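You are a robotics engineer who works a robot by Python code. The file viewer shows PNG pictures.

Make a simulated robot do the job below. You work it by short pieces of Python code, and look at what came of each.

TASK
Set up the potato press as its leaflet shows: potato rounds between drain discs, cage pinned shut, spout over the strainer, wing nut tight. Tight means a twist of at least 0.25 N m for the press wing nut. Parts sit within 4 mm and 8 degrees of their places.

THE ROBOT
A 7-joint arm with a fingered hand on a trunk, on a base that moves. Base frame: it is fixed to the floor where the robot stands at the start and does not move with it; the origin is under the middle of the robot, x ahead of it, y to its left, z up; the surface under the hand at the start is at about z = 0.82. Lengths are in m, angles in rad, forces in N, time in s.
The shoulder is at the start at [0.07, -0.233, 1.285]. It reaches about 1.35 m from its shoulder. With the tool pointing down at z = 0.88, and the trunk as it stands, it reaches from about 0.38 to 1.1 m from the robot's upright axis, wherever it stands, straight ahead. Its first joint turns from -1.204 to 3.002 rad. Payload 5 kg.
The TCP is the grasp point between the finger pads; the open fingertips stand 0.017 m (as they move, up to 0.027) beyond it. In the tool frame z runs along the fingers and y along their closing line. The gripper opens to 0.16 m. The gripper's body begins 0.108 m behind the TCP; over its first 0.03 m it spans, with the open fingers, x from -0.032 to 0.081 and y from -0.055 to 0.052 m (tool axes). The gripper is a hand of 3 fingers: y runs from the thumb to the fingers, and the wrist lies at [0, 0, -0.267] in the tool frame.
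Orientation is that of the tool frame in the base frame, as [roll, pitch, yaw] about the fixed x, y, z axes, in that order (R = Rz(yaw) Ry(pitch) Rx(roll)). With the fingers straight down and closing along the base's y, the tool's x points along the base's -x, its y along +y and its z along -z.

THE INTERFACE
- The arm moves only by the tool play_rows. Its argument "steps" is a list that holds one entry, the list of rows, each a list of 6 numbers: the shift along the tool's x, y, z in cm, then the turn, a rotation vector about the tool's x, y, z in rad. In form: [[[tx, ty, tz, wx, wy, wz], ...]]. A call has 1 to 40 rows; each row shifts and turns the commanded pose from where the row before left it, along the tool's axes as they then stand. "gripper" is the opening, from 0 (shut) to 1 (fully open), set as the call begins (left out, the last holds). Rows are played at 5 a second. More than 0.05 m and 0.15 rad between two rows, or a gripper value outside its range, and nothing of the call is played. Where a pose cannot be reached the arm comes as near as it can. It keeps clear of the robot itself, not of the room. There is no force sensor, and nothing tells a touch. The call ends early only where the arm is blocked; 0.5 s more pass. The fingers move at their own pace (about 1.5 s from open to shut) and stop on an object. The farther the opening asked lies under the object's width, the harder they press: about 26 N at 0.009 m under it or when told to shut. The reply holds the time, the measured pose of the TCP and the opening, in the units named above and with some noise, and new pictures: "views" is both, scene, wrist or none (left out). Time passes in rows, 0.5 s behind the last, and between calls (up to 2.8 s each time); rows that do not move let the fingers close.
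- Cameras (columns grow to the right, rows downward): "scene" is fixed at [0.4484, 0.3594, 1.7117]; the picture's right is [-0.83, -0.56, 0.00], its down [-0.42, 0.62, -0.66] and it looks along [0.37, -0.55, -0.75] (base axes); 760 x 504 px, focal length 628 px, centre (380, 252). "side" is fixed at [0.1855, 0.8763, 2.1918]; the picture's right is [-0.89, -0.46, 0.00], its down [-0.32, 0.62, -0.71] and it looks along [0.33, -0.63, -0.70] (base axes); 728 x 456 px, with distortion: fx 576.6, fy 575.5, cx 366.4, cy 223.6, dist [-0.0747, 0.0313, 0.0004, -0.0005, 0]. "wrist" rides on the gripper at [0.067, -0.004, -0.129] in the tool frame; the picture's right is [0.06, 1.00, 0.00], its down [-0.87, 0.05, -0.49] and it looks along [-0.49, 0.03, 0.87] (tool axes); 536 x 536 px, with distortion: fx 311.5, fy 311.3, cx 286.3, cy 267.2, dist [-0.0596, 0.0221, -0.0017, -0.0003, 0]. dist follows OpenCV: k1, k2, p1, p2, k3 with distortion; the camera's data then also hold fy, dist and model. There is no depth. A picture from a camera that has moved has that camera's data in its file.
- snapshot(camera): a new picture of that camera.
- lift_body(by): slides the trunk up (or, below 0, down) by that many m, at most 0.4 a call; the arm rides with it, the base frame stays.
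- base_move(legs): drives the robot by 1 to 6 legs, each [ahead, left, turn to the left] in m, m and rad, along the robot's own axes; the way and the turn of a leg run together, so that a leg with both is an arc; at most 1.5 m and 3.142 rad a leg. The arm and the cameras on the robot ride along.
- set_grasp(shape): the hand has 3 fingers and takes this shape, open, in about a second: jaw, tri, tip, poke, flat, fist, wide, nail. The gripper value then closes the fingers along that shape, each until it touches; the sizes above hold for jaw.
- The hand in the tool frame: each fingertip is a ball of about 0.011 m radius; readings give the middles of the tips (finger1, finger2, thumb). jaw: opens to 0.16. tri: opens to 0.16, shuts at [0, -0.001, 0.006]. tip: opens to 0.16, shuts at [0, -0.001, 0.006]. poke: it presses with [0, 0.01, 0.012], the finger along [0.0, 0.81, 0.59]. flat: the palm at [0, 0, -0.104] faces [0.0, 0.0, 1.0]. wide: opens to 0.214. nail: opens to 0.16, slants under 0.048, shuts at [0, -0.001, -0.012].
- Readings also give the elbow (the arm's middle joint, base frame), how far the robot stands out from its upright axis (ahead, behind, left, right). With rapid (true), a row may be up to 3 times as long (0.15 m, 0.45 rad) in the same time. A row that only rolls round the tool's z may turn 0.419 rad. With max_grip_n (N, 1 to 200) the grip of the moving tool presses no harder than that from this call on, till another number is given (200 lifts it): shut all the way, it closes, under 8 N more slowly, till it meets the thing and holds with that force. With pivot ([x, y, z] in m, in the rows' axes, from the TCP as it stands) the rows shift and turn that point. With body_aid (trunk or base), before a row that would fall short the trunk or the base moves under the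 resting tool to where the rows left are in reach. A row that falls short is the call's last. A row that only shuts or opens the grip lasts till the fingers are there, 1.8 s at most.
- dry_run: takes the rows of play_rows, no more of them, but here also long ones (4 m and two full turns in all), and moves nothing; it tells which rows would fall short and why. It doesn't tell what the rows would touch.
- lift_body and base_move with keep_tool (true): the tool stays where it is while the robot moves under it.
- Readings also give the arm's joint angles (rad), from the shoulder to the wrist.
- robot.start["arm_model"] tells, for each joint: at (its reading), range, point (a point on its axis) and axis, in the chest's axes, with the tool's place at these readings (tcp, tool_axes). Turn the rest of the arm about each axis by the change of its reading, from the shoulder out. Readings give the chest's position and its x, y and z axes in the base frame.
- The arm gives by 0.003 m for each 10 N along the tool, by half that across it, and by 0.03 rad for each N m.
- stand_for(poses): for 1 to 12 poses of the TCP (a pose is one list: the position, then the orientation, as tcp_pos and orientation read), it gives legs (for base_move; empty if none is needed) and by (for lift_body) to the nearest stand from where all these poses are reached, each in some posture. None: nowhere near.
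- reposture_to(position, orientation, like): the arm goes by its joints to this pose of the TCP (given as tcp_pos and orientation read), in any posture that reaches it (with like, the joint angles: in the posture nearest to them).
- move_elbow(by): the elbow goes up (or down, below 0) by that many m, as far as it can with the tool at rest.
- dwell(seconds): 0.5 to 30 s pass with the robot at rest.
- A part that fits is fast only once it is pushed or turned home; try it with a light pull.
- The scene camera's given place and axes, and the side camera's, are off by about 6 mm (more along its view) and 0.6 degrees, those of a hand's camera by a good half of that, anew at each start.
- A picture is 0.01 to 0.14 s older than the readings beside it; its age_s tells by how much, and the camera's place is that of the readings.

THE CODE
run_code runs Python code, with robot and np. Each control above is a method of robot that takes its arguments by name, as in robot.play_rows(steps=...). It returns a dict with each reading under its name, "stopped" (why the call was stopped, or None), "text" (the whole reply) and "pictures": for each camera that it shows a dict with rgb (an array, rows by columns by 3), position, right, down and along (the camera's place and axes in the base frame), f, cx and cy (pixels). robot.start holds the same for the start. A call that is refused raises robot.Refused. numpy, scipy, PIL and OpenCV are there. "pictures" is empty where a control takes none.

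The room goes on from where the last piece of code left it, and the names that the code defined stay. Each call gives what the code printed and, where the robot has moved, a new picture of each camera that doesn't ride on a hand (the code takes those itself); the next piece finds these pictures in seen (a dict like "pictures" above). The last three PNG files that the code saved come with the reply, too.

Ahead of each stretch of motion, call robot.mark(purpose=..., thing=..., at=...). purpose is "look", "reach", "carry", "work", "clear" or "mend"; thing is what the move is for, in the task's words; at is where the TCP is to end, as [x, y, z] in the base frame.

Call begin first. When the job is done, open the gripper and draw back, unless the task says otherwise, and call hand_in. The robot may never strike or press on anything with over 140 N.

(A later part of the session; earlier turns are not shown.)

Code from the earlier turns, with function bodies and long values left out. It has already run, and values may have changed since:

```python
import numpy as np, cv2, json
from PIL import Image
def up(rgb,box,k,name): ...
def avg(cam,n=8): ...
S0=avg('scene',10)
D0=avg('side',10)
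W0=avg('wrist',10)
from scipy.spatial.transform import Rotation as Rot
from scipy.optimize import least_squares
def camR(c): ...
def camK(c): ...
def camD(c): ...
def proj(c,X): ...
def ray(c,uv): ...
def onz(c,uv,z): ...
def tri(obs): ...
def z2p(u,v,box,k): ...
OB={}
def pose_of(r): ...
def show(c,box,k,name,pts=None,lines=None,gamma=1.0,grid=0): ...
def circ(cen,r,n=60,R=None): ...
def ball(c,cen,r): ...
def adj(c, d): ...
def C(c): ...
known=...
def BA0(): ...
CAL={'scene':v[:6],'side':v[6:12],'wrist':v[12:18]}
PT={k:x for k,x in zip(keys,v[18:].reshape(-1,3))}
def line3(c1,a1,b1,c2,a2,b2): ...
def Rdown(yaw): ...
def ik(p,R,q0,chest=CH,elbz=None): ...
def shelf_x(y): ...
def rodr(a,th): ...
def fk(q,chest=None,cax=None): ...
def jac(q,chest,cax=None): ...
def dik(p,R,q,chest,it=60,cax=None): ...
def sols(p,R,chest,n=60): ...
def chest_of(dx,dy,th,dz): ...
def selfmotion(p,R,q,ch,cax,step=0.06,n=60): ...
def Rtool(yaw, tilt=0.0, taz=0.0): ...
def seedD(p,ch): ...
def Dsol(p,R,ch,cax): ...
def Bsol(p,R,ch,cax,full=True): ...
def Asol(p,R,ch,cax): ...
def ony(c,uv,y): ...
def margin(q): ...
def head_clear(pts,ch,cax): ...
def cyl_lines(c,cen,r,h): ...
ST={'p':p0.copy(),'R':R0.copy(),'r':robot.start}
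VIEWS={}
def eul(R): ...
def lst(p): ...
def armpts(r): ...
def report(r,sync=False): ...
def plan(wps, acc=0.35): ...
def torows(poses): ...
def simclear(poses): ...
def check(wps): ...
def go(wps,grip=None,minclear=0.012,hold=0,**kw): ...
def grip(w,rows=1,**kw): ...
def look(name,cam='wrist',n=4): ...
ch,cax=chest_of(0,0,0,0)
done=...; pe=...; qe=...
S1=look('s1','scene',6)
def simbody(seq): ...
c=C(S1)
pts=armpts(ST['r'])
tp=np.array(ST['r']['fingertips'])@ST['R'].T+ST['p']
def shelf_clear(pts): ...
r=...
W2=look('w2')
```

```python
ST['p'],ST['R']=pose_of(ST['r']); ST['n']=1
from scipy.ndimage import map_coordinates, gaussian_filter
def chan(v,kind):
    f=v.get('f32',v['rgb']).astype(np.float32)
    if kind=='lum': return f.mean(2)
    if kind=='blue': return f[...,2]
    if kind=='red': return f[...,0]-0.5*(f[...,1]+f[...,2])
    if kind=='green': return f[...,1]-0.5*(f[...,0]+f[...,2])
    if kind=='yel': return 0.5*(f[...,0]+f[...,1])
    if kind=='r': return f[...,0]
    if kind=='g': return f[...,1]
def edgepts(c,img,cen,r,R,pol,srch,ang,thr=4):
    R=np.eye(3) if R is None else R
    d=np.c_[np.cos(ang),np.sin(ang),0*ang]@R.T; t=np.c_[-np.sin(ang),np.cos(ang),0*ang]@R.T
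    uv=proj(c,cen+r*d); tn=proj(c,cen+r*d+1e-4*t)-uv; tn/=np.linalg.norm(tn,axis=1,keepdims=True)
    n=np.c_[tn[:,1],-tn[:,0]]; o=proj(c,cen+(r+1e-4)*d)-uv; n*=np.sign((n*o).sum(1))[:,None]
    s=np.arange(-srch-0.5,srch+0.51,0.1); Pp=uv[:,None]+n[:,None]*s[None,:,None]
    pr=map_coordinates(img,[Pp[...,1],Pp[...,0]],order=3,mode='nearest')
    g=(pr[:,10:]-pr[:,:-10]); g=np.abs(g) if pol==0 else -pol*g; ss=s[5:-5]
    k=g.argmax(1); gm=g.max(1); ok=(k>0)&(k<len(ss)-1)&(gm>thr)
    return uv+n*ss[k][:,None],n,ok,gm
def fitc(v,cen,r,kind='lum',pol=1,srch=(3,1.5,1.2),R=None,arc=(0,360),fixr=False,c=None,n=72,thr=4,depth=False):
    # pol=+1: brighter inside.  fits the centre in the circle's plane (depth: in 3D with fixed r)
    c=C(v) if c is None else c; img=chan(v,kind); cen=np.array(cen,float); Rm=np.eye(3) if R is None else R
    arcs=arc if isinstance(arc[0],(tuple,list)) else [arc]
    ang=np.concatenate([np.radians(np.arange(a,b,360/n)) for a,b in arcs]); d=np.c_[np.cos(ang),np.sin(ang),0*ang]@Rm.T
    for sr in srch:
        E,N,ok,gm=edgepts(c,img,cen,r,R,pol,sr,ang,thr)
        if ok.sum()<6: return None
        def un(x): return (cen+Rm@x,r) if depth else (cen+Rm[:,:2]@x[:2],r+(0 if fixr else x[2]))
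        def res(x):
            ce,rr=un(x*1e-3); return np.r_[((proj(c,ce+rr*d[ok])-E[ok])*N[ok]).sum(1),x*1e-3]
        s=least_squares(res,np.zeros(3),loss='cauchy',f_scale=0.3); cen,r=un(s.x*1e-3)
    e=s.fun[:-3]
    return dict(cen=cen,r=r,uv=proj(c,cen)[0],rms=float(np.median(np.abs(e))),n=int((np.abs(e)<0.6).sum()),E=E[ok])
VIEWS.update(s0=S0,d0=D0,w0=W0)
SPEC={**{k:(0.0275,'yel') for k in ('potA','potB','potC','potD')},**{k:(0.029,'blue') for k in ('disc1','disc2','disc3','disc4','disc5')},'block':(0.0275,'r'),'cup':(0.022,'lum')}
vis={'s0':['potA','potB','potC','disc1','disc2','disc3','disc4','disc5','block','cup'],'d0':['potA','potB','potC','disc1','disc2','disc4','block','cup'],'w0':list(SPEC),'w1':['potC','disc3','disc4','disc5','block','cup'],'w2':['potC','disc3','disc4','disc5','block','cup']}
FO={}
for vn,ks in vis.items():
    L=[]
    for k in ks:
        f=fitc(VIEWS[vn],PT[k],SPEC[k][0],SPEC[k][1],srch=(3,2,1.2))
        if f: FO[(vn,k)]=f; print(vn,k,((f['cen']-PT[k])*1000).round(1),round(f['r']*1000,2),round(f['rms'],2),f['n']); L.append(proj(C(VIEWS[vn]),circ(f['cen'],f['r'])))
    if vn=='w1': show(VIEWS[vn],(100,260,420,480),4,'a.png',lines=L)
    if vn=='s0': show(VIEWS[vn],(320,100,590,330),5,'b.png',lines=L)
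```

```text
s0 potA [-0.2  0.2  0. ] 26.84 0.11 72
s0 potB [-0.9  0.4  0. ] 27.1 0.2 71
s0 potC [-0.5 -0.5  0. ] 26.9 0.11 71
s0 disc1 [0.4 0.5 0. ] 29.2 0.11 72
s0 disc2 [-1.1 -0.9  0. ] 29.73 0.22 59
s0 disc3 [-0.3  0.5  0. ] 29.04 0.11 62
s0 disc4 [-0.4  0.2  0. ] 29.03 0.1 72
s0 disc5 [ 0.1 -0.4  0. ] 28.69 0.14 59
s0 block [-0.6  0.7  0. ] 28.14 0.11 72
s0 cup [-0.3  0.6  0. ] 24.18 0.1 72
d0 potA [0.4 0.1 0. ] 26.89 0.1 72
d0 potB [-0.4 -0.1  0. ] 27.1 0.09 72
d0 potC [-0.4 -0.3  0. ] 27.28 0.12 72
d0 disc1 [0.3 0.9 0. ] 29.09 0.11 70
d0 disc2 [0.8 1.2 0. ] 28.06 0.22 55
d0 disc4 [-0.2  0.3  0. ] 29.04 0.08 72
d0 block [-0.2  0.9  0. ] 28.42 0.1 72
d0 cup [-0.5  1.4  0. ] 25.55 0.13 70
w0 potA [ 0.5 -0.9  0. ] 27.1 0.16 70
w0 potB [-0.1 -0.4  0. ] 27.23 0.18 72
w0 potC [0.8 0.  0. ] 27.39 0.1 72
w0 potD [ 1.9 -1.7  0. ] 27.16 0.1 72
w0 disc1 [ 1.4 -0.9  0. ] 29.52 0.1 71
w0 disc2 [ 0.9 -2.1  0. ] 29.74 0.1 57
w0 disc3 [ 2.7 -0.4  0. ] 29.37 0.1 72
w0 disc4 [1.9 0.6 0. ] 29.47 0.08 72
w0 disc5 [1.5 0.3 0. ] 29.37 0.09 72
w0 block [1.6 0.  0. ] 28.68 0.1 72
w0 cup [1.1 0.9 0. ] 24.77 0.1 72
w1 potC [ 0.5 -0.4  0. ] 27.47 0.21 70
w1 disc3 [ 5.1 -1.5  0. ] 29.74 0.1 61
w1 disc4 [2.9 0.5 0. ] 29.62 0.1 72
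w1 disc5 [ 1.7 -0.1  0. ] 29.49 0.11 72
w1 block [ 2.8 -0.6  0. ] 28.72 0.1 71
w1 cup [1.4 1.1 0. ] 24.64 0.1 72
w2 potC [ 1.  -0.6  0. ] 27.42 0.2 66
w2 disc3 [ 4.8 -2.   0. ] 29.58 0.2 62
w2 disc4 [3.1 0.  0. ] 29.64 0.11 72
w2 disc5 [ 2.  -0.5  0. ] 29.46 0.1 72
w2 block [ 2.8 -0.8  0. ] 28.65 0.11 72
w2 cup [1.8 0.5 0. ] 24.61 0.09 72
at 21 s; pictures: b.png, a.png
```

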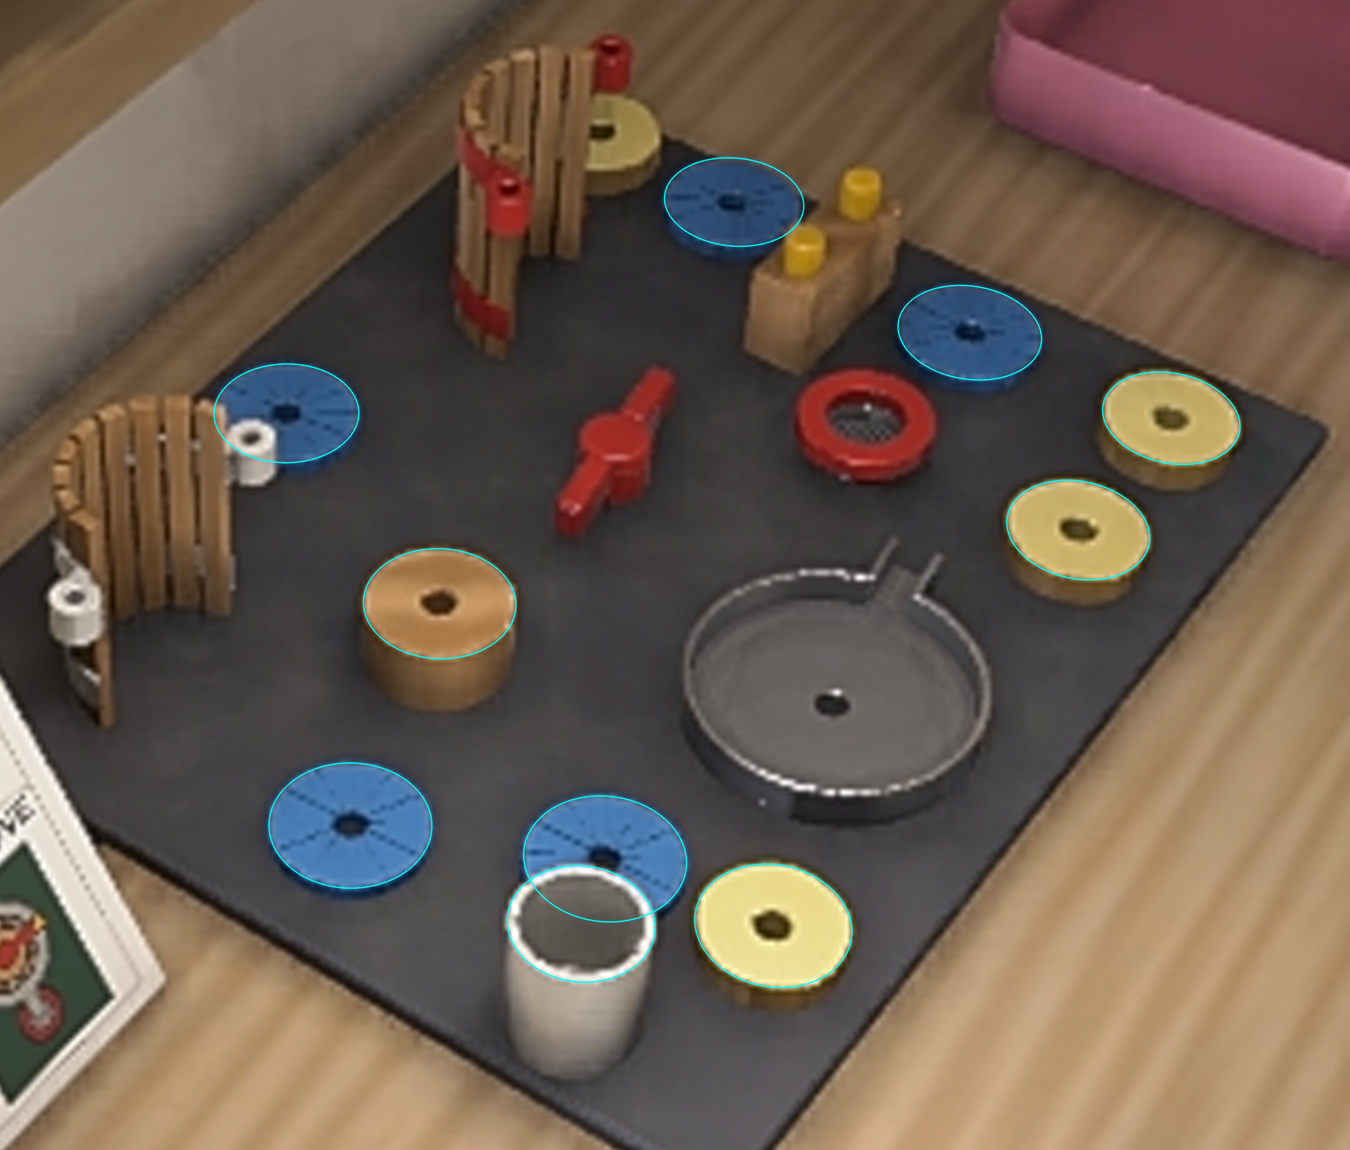

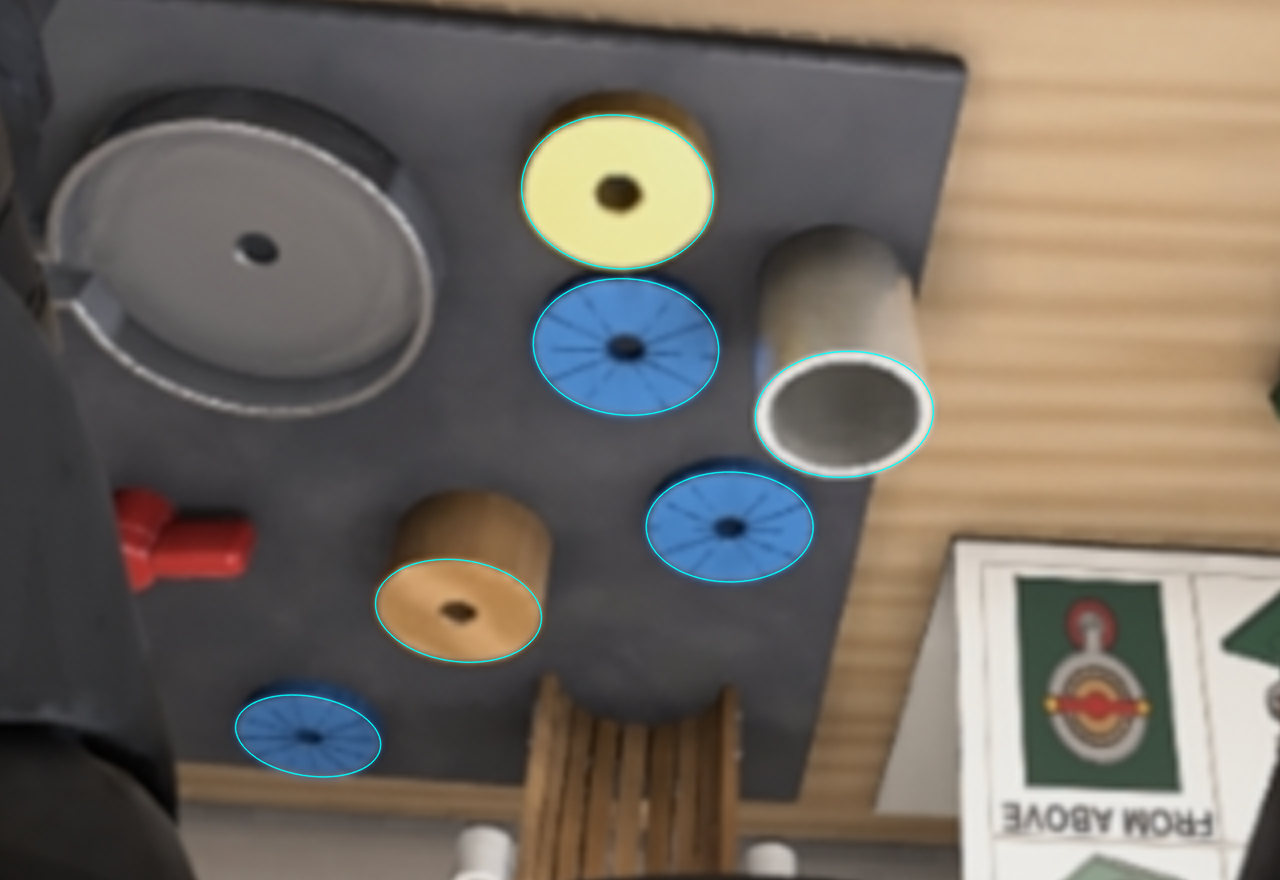

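```python
OBS={}
vname={id(S0):'s0',id(D0):'d0',id(W0):'w0'}
for k in OB:
    for c,uv in OB[k]: OBS[(vname[id(c)],k)]=(np.array(uv,float),0.5)
for (vn,k),f in FO.items(): OBS[(vn,k)]=(f['uv'],0.15 if f['n']>65 else 0.35)
GROUPS=[['potA','potB','potC','potD'],['disc1','disc2','disc3','disc4','disc5'],['matc1','matc2'],['pin1','pin2'],['wk1','wk2'],['rk1','rk2'],['bc1','bc2','bc3'],['leafbl','leafbr']]
VERT=[('rodtop','rodbot')]
VD={}
def C(c):
    q=adj(c,CAL[c['name']]); d=VD.get(id(c))
    return q if d is None else adj(q,d)
def BA(verbose=True):
    global CAL
    ks=sorted({k for _,k in OBS}); vs=sorted({v for v,_ in OBS}); ws=[v for v in vs if VIEWS[v]['name']=='wrist']
    by={v:([ks.index(k) for (vv,k) in OBS if vv==v],np.array([OBS[x][0] for x in OBS if x[0]==v]),np.array([OBS[x][1] for x in OBS if x[0]==v])) for v in vs}
    n0=18+6*len(ws); sg=np.array([.004,.004,.009,.007,.007,.007]); sv=np.array([.0006]*3+[.0015]*3)
    def res(x):
        x=x*1e-3; cal={'scene':x[:6],'side':x[6:12],'wrist':x[12:18]}; X=x[n0:].reshape(-1,3); r=[]
        for v in vs:
            c=adj(VIEWS[v],cal[VIEWS[v]['name']])
            if v in ws: i=18+6*ws.index(v); c=adj(c,x[i:i+6]); r.append(x[i:i+6]/sv)
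            idx,uv,s_=by[v]; r.append(((proj(c,X[idx])-uv)/s_[:,None]).ravel())
        for c,uv,p,s_ in known: r.append((proj(adj(c,cal[c['name']]),p)[0]-uv)/s_)
        r+=[x[:6]/sg,x[6:12]/sg,x[12:18]/(np.array([.004,.004,.006,.007,.007,.007])*0.55)]
        for g in GROUPS:
            zz=np.array([X[ks.index(n),2] for n in g]); r.append((zz-zz.mean())/0.0003)
        for a,b in VERT: r.append((X[ks.index(a),:2]-X[ks.index(b),:2])/0.0003)
        r.append((X-np.array([PT[k] for k in ks])).ravel()/0.05)
        return np.concatenate(r)
    x0=np.r_[CAL['scene'],CAL['side'],CAL['wrist'],np.concatenate([VD.get(id(VIEWS[v]),np.zeros(6)) for v in ws]),np.concatenate([PT[k] for k in ks])]*1e3
    s=least_squares(res,x0,loss='soft_l1',f_scale=2,max_nfev=12); x=s.x*1e-3
    CAL={'scene':x[:6],'side':x[6:12],'wrist':x[12:18]}
    for i,v in enumerate(ws): VD[id(VIEWS[v])]=x[18+6*i:24+6*i]
    sd=np.sqrt(np.diag(np.linalg.inv(s.jac.T@s.jac)))
    for k,p in zip(ks,x[n0:].reshape(-1,3)): PT[k]=p
    SD={k:v for k,v in zip(ks,sd[n0:].reshape(-1,3))}
    print('cost',round(s.cost,1),'n',len(s.fun)-len(s.x)-3*len(ks),{k:(v*1000).round(1) for k,v in CAL.items()},'sd wrist',sd[12:18].round(1))
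    if verbose:
        for k in (ks if verbose is True else verbose): print(k,PT[k].round(4),SD[k].round(1))
        print({v:(VD[id(VIEWS[v])]*1000).round(1).tolist() for v in ws})
BA(['cup','potC','disc5','disc3','potA','rodtop','rodbot','ring','tray','strainer'])
def resync():
    r=ST['r']; p,R=pose_of(r); ST['n']+=1; g=max(1/ST['n'],0.25)
    ST['p']=ST['p']+g*(p-ST['p']); ST['R']=Rot.from_rotvec(g*Rot.from_matrix(R@ST['R'].T).as_rotvec()).as_matrix()@ST['R']
tgt=np.array([PT['cup'][0],PT['cup'][1]-0.001,0.93])
robot.mark(purpose='reach',thing='cup',at=lst(tgt))
go([(tgt+[-0.02,0,0.04],Rtool(0),0.035,0.05),(tgt,Rtool(0),0.02)],grip=0.08); resync()
W=look('w3'); show(W,(0,0,536,536),2,'a.png',lines=[proj(C(W),circ(PT['cup'],0.0243))])
```

```text
cost 32.6 n 135 {'scene': array([-2.6,  2.2, 18.5, -4.7, -6.5, -2.8]), 'side': array([-0.7,  1.4, -4.5,  2.3,  0.9, -2.4]), 'wrist': array([ 0.6,  1.7,  0.6,  2.1,  2.5, -1.4])} sd wrist [0.9 0.8 1.2 2.3 2.4 2.2]
cup [ 0.7402 -0.221   0.8859] [1.4 1.1 1.6]
potC [ 0.6996 -0.2869  0.8441] [1.3 1.1 1.8]
disc5 [ 0.7648 -0.2842  0.8381] [1.5 1.1 1.9]
disc3 [ 0.9889 -0.4118  0.838 ] [2.3 1.6 1.9]
potA [ 0.6923 -0.6007  0.8441] [1.5 1.6 1.8]
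rodtop [0.7348 0.0363 1.051 ] [2.7 3.3 5.4]
rodbot [0.7348 0.0363 0.9077] [2.7 3.3 6.4]
ring [0.6585 0.0551 0.8334] [2.3 3.3 7.1]
tray [ 0.7344 -0.3973  0.8352] [1.6 1.4 2.2]
strainer [ 0.7893 -0.5265  0.8496] [1.9 1.8 2.4]
{'w0': [0.1, -0.0, -0.4, -0.6, 0.4, -0.1], 'w1': [-0.2, 0.3, 0.5, 0.6, -0.2, 0.3], 'w2': [0.1, -0.2, -0.1, 0.4, -0.0, -0.2]}
10 rows; clear (np.float64(0.078), np.float64(0.078), array([ 2.46,  0.24, -1.95,  1.9 , -1.13,  0.77,  1.33]), np.float64(0.0))
t 23.5 tcp [ 0.7407 -0.2198  0.9283] err mm [ 0.5  2.2 -1.7] rot [-3.  3.  3.] w 0.08 stop None
   q [2.461, 0.234, -1.944, 1.897, -1.147, 0.77, 1.321] elb [0.4361, -0.5371, 1.3683] chest z 0.943 shelf 0.094 tips [[0.0157, 0.05, 0.0059], [-0.0148, 0.0501, 0.0058], [-0.0004, -0.0522, 0.0052]]
at 23 s; pictures: scene, side, a.png
```

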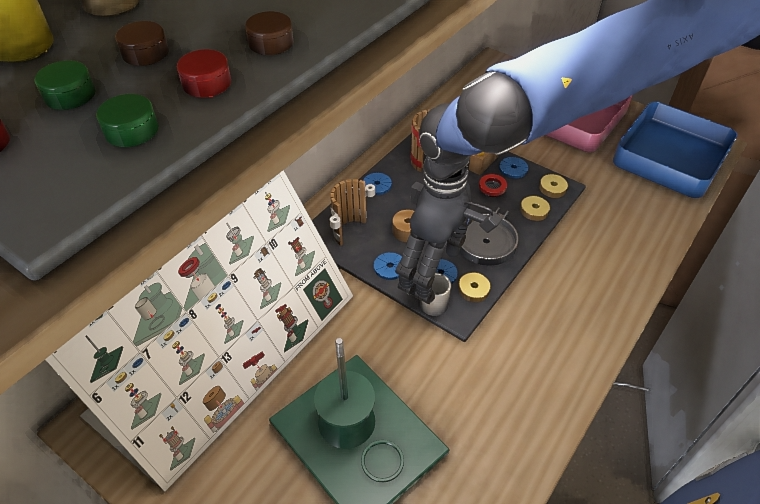

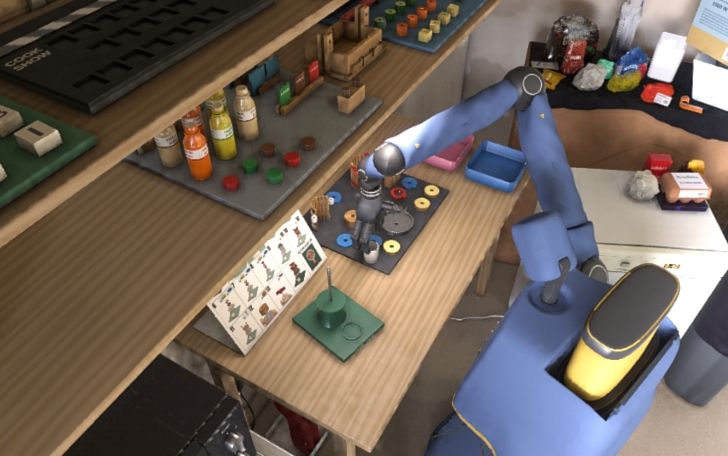

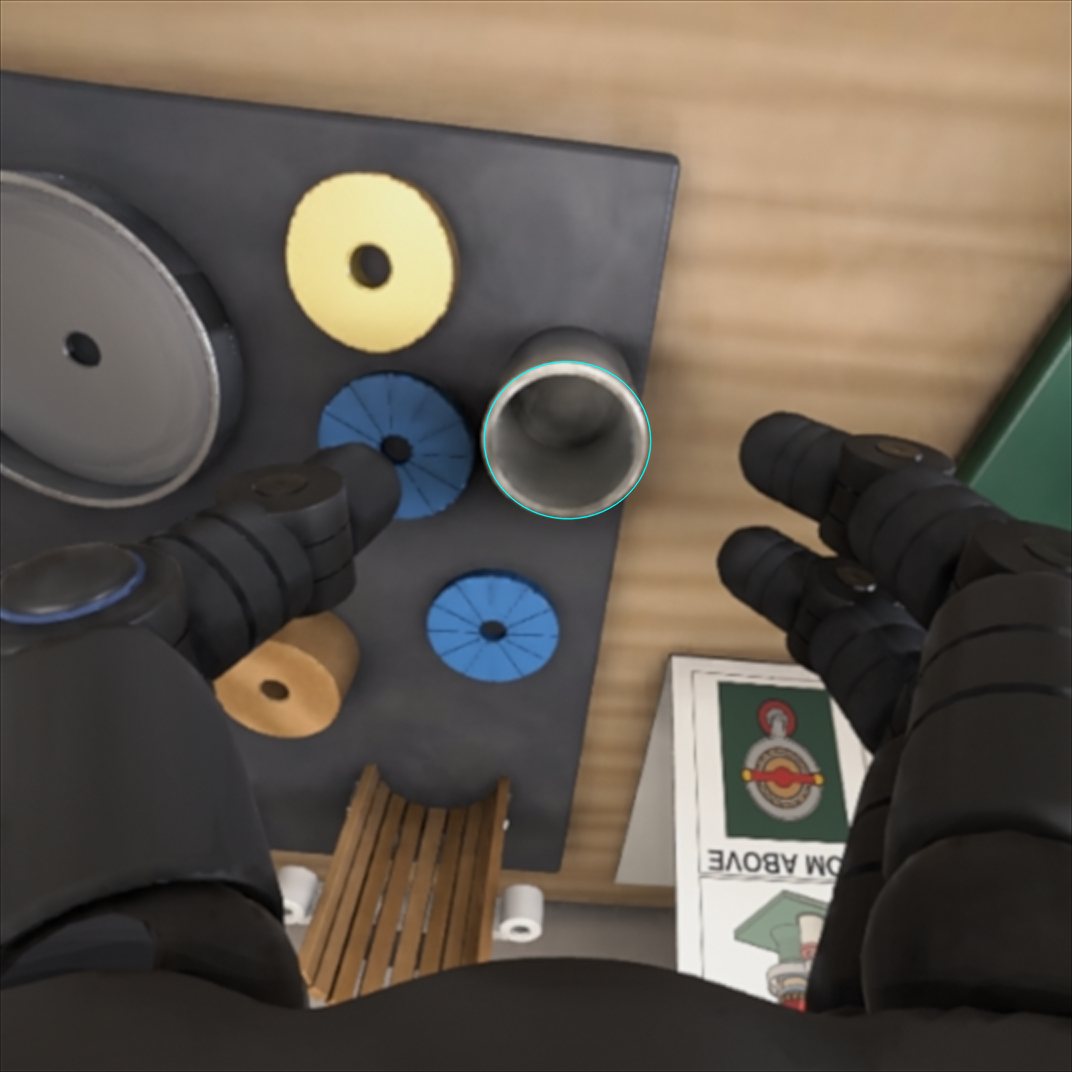

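```python
def addfits(vn,ks,sig=0.15,**kw):
    L=[]
    for k in ks:
        f=fitc(VIEWS[vn],PT[k],SPEC[k][0],SPEC[k][1],**{'srch':(4,2,1.2),**kw})
        if f:
            OBS[(vn,k)]=(f['uv'],sig if f['n']>62 else 0.4); print(vn,k,((f['cen']-PT[k])*1000).round(1),round(f['r']*1000,2),round(f['rms'],2),f['n']); L.append(proj(C(VIEWS[vn]),circ(f['cen'],f['r'])))
    return L
SPEC['cup']=(0.0243,'lum'); SPEC['block']=(0.0285,'r'); SPEC.update({k:(0.0272,'yel') for k in ('potA','potB','potC','potD')})
addfits('w3',['cup','potC','disc4','disc5','block'],0.25)
BA(['cup','potC','disc5','rodtop','ring'])
tgt=np.array([PT['cup'][0],PT['cup'][1]-0.001,0.874])
robot.mark(purpose='reach',thing='cup',at=lst(tgt))
go([(tgt,Rtool(0),0.018)],grip=0.07); resync()
W=look('w4'); addfits('w4',['cup','potC','disc4'],0.3)
grip(0.034,max_grip_n=10)
W=look('w5'); show(W,(0,0,536,536),2,'a.png',lines=[proj(C(W),circ(PT['cup'],0.0243))])
```

```text
w3 cup [ 0.  -0.9  0. ] 24.17 0.1 67
w3 potC [ 0.2 -0.6  0. ] 26.78 0.26 49
w3 disc4 [-0.  -0.9  0. ] 29.08 0.11 72
w3 disc5 [ 0.1 -0.7  0. ] 28.88 0.21 49
w3 block [-0.2 -0.9  0. ] 28.2 0.1 49
cost 33.2 n 145 {'scene': array([-2.7,  2.2, 19.5, -4.2, -5.8, -2.1]), 'side': array([-1.1,  1.5, -2.3,  2.7,  1.5, -1.6]), 'wrist': array([ 0.8,  1.8,  0.2,  2.8,  1.5, -0.8])} sd wrist [0.9 0.8 1.1 1.9 1.9 2. ]
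cup [ 0.7398 -0.2215  0.8863] [1.  0.9 1.4]
potC [ 0.6993 -0.2873  0.8445] [1.  0.9 1.4]
disc5 [ 0.7645 -0.2847  0.8385] [1.1 1.  1.5]
rodtop [0.7342 0.0362 1.0523] [2.5 3.1 5.4]
ring [0.6583 0.0547 0.8347] [2.2 3.1 7. ]
{'w0': [0.1, -0.0, -0.3, -0.6, 0.4, 0.0], 'w1': [-0.4, 0.3, 0.5, 0.5, -0.4, 0.5], 'w2': [-0.0, -0.1, -0.0, 0.3, -0.3, -0.0], 'w3': [0.3, -0.1, -0.2, 0.2, 0.4, -0.4]}
5 rows; clear (np.float64(0.099), np.float64(0.099), array([ 2.39,  0.25, -1.95,  1.95, -1.1 ,  0.68,  1.38]), np.float64(0.0))
t 25.0 tcp [ 0.739  -0.2226  0.8739] err mm [-0.8 -0.1 -0.1] rot [ 3. -0. -1.] w 0.0697 stop None
   q [2.398, 0.243, -1.957, 1.953, -1.103, 0.675, 1.374] elb [0.4544, -0.5483, 1.3448] chest z 0.9429 shelf 0.125 tips [[0.0151, 0.0456, 0.006], [-0.0144, 0.0447, 0.0064], [0.0002, -0.0463, 0.0051]]
w4 cup [-0.4  0.1  0. ] 24.03 0.11 59
w4 potC [-0.1  0.3  0. ] 26.74 0.28 43
w4 disc4 [-0.7  0.1  0. ] 29.04 0.11 71
t 26.5 tcp [ 0.7391 -0.2225  0.8738] err mm [-0.5  0.  -0.2] rot [ 3. -0. -0.] w 0.0389 stop None
   q [2.396, 0.243, -1.957, 1.953, -1.103, 0.675, 1.374] elb [0.4544, -0.5483, 1.3448] chest z 0.9429 shelf 0.124 tips [[0.0149, 0.0317, 0.0058], [-0.0144, 0.0288, 0.0062], [-0.0004, -0.0309, 0.005]]
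at 27 s; pictures: scene, side, a.png
```

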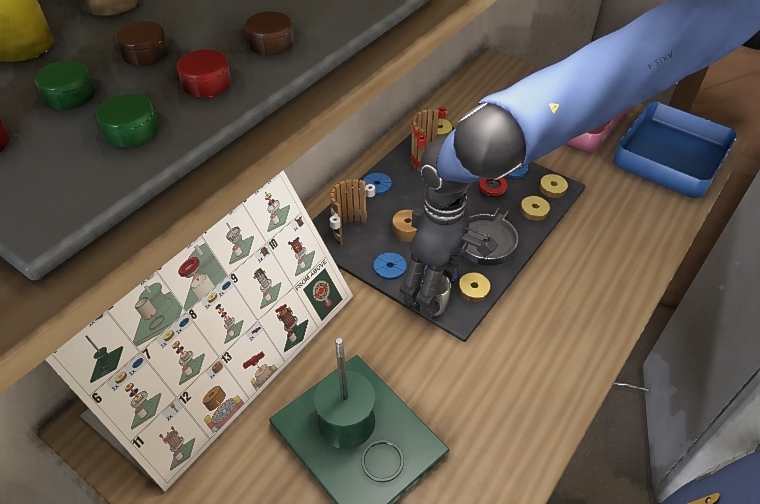

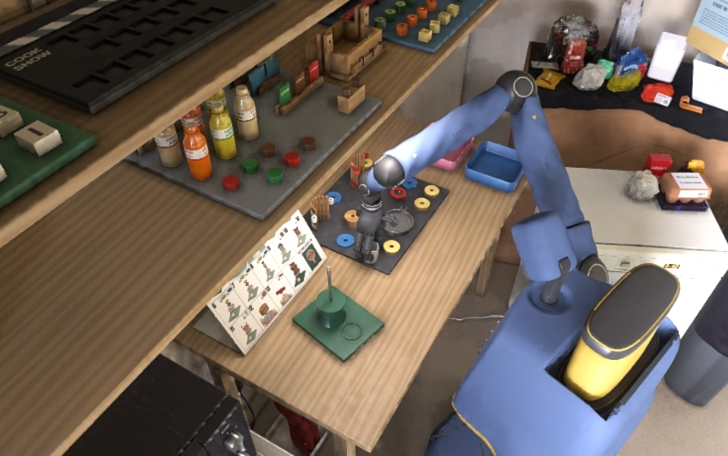

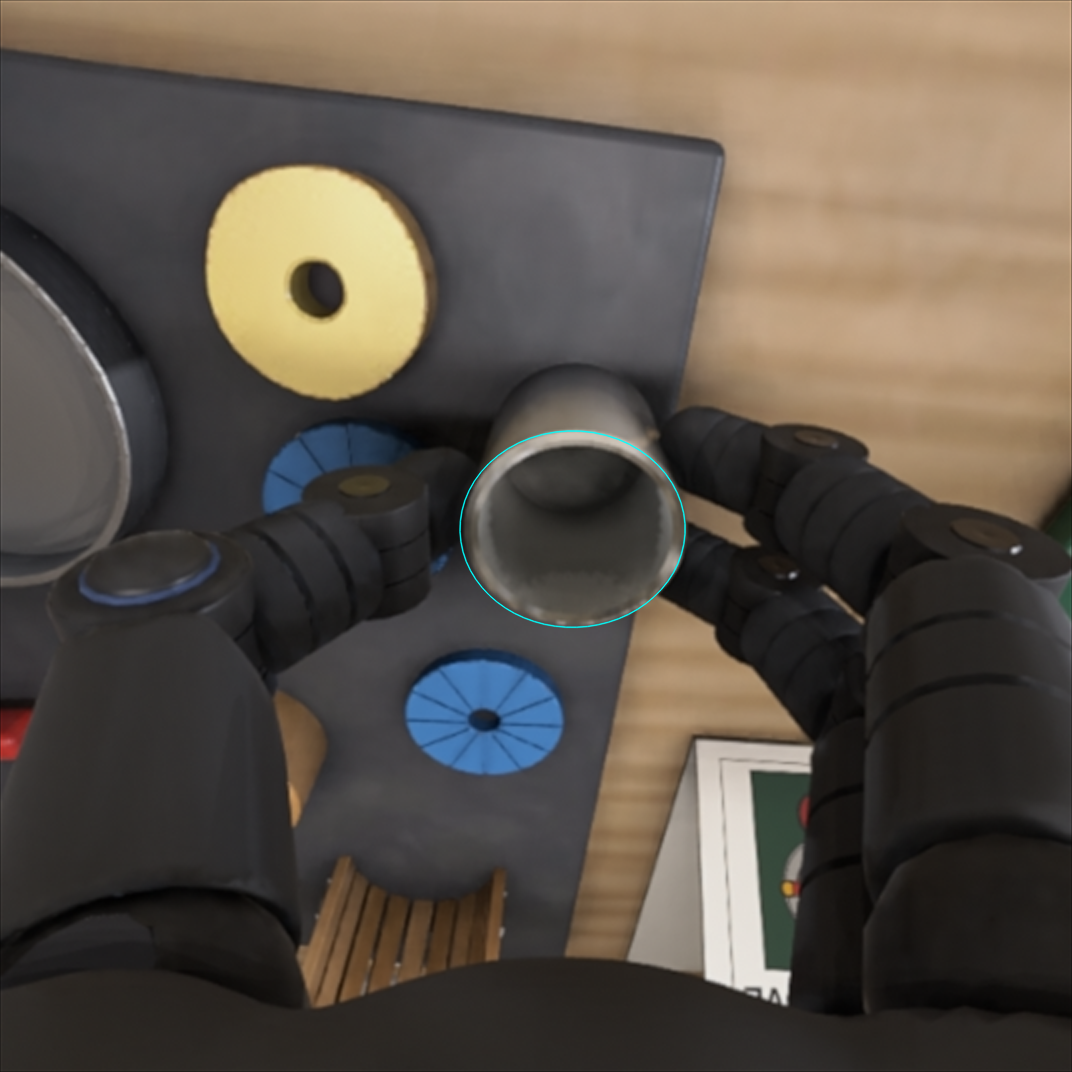

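```python
def intool(v,X):
    p,R=pose_of(v['read']); return (np.array(X)-p)@R
f=fitc(W,PT['cup'],0.0243,'lum',srch=(4,2,1.2)); print(f['cen'],f['r'],f['n'],intool(W,f['cen']))
CUPT=intool(W,f['cen'])
az=np.arctan2(*(PT['rodbot']-PT['ring'])[1::-1]); print('az',az)
tgt=np.array([PT['ring'][0],PT['ring'][1],0.905])
robot.mark(purpose='carry',thing='cup',at=lst(tgt))
p=ST['p']
go([(p+[0,0,0.04],Rtool(0),0.02,0.025),([0.635,-0.05,0.915],Rtool(az*0.8),0.035,0.08),(tgt,Rtool(az),0.025)]); resync()
W=look('w6'); S=look('s6','scene',6)
c=C(W); show(W,(0,0,536,536),2,'a.png',lines=[proj(c,circ(PT['ring'],0.027)),proj(c,circ(PT['ring'],0.032)),proj(c,circ(PT['rodbot'],0.037)),proj(c,[PT['rodbot'],PT['rodtop']])])
show(S,(270,300,470,504),5,'b.png')
```

```text
[ 0.7394 -0.2208  0.8863] 0.024051353921684487 62 [-0.0003  0.0017 -0.0125]
az -0.23914745140871985
14 rows; clear (np.float64(0.106), np.float64(0.106), array([ 2.42, -0.11, -1.66,  1.84, -1.1 ,  0.75,  2.  ]), np.float64(0.0))
t 30.4 tcp [0.6608 0.0536 0.903 ] err mm [ 2.5 -1.1 -2. ] rot [-2. -1.  4.] w 0.039 stop None
   q [2.421, -0.11, -1.662, 1.843, -1.096, 0.745, 1.997] elb [0.5084, -0.3551, 1.3584] chest z 0.9448 shelf 0.105 tips [[0.015, 0.0303, 0.0058], [-0.0144, 0.0288, 0.0062], [-0.0004, -0.0309, 0.005]]
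at 30 s; pictures: scene, side, a.png, b.png
```

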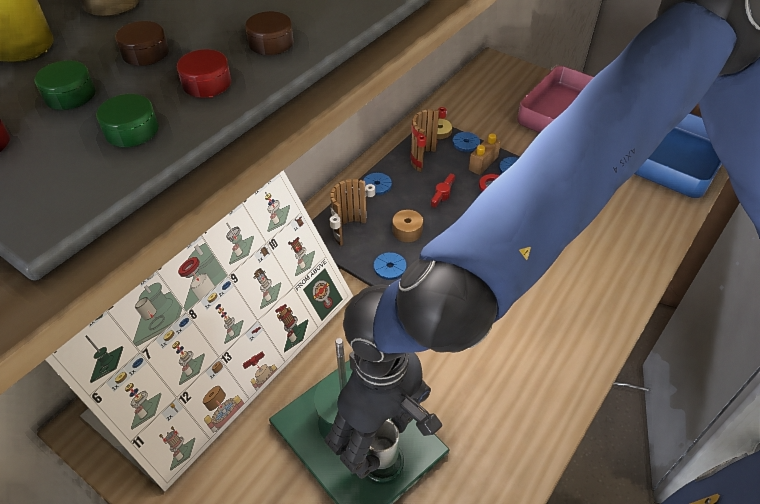

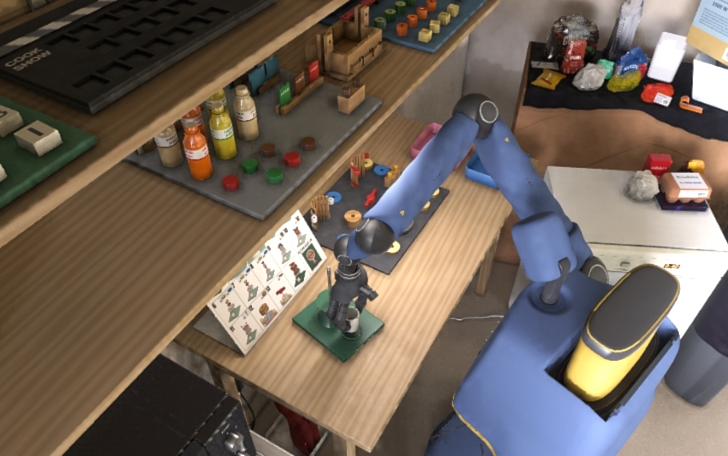

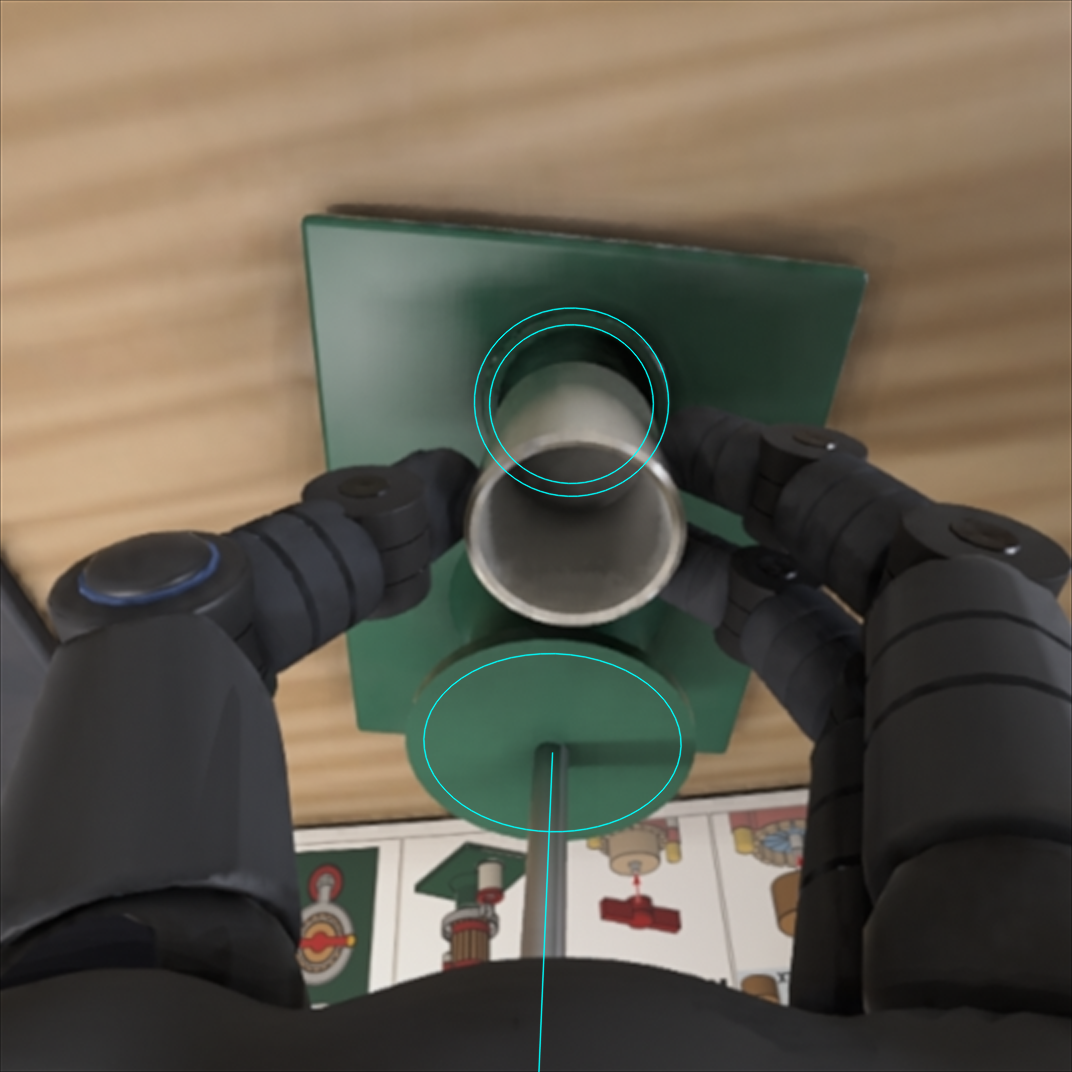

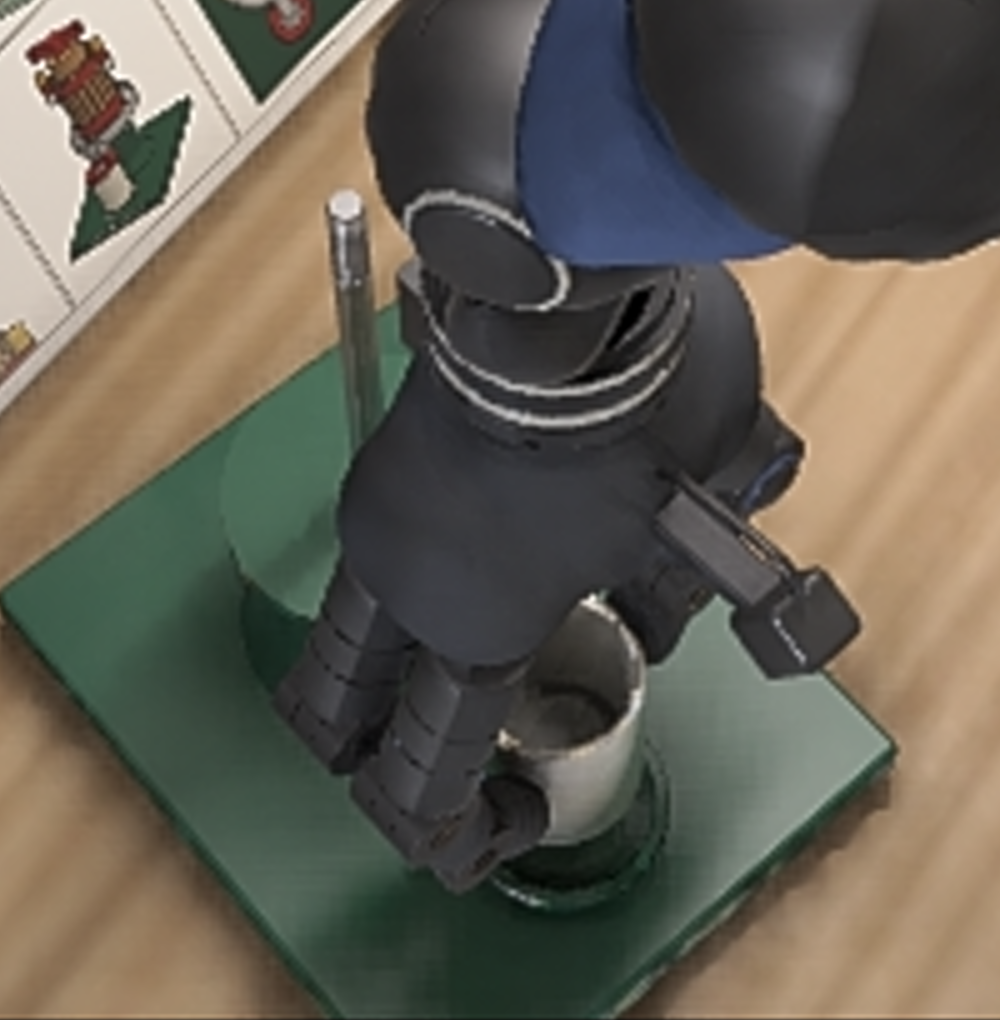

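```python
out=[]
for vn,box,k,arc in (('s0',(300,360,420,490),7,(0,360)),('d0',(295,280,365,350),13,(0,360)),('w6',(190,135,360,435),3,(-75,75))):
    v=VIEWS[vn]; c=C(v); L=[]
    f=fitc(v,PT['rodbot'],0.041,'g',pol=0,srch=(3,2,1.2),thr=2); print(vn,'ped',f['cen'],f['r'],f['rms'],f['n']); L.append(proj(c,circ(f['cen'],f['r']))); FO[(vn,'rodbot')]=f
    out.append(show(v,box,k,None,lines=L,gamma=0.55,pts=proj(c,PT['ring'])))
Hh=max(o.shape[0] for o in out); Image.fromarray(np.hstack([np.pad(o,((0,Hh-o.shape[0]),(0,0),(0,0))) for o in out])).save('a.png')
show(VIEWS['w6'],(220,140,360,260),8,'b.png',gamma=0.45,grid=20)
```

```text
s0 ped [0.735  0.0357 0.9094] 0.042075582872341005 0.11033039166800339 61
d0 ped [0.7349 0.0357 0.9094] 0.0421858219228426 0.18793223768958184 60
w6 ped [0.7344 0.0357 0.9094] 0.04188761933035693 0.12026973757170341 61
at 30 s; pictures: b.png
```

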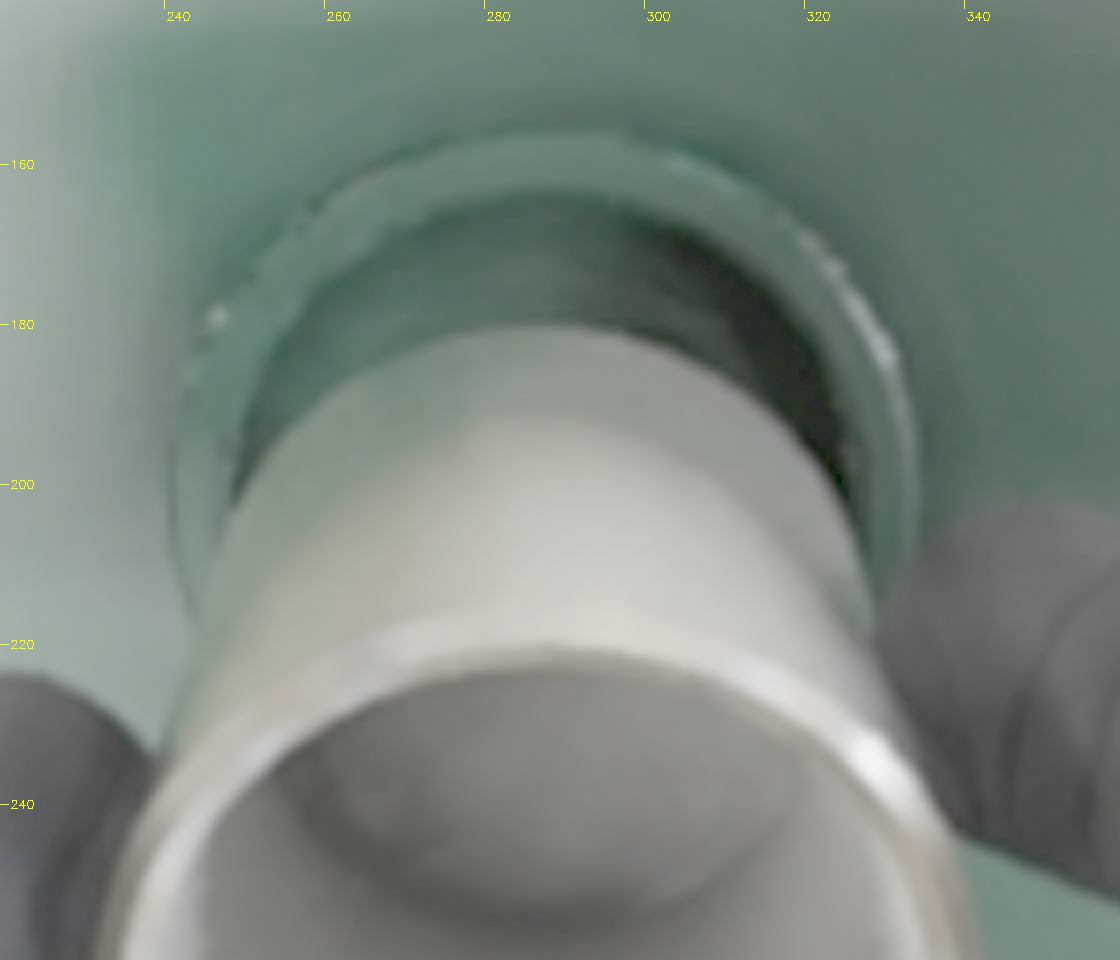

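```python
for vn in ('s0','d0','w6'): OBS[(vn,'rodbot')]=(FO[(vn,'rodbot')]['uv'],0.2)
W=VIEWS['w6']
fr=fitc(W,PT['ring'],0.026,'g',pol=-1,arc=(80,250),srch=(3,2,1.2),thr=1.5,n=120); print('ring w6',fr['cen'],fr['r'],fr['rms'],fr['n'])
fs=fitc(S0,PT['ring'],0.026,'g',pol=-1,srch=(2,1.2),thr=1.5); print('ring s0',fs['cen'],fs['r'],fs['rms'],fs['n'])
fs2=fitc(S0,PT['ring'],0.031,'g',pol=1,srch=(1.5,1.2),thr=1.5); print('ring s0 out',fs2['cen'],fs2['r'],fs2['rms'],fs2['n'])
p,R=pose_of(W['read']); top=p+R@CUPT
ft=fitc(W,top,0.024,'lum',srch=(4,2,1.2),depth=True); print('cup top',ft['cen'],ft['rms'],ft['n'],intool(W,ft['cen']))
ft=fitc(W,top,0.024,'lum',srch=(4,2,1.2)); print('cup top',ft['cen'],ft['r'],ft['n'],intool(W,ft['cen']))
for h in (0.05,0.054,0.058):
    fb=fitc(W,ft['cen']-[0,0,h],0.023,'r',arc=(80,250),srch=(4,2,1.2),n=120); print('cup foot',h,fb['cen'],fb['r'],fb['rms'],fb['n'])
c=C(W); show(W,(220,140,360,260),8,'b.png',gamma=0.45,lines=[proj(c,circ(fr['cen'],fr['r'])),proj(c,circ(fb['cen'],fb['r']))])
v=VIEWS['w4']; c=C(v)
L=[proj(c,circ(np.r_[PT['disc4'][:2],z],0.029)) for z in (0.8385,0.8325)]+[proj(c,circ(PT['disc4'],0.0055))]+[proj(c,circ(np.r_[PT['potC'][:2],z],0.027)) for z in (0.8445,0.8325)]+[proj(c,circ(np.r_[PT['cup'][:2],0.8325],0.024))]
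show(v,(90,70,350,400),4,'c.png',gamma=0.6,lines=L)
```

```text
ring w6 [0.6586 0.0566 0.8347] 0.02611535656724622 0.20187872174631083 44
ring s0 [0.6588 0.0545 0.8347] 0.026655228398272363 0.10274657547346511 69
ring s0 out [0.6588 0.0545 0.8347] 0.02925095846628122 0.1371267135302022 70
cup top [0.6605 0.0554 0.917 ] 0.1050975603702301 67 [ 0.0007  0.0017 -0.014 ]
cup top [0.6613 0.0553 0.9155] 0.02431119317120826 67 [-0.0002  0.0017 -0.0125]
cup foot 0.05 [0.6594 0.0555 0.8655] 0.023934896430155148 0.0912798714151343 55
cup foot 0.054 [0.6609 0.0552 0.8615] 0.024497558343583206 0.0934192880489661 55
cup foot 0.058 [0.6624 0.0549 0.8575] 0.025075698394845917 0.0997844254893965 55
at 30 s; pictures: b.png, c.png
```

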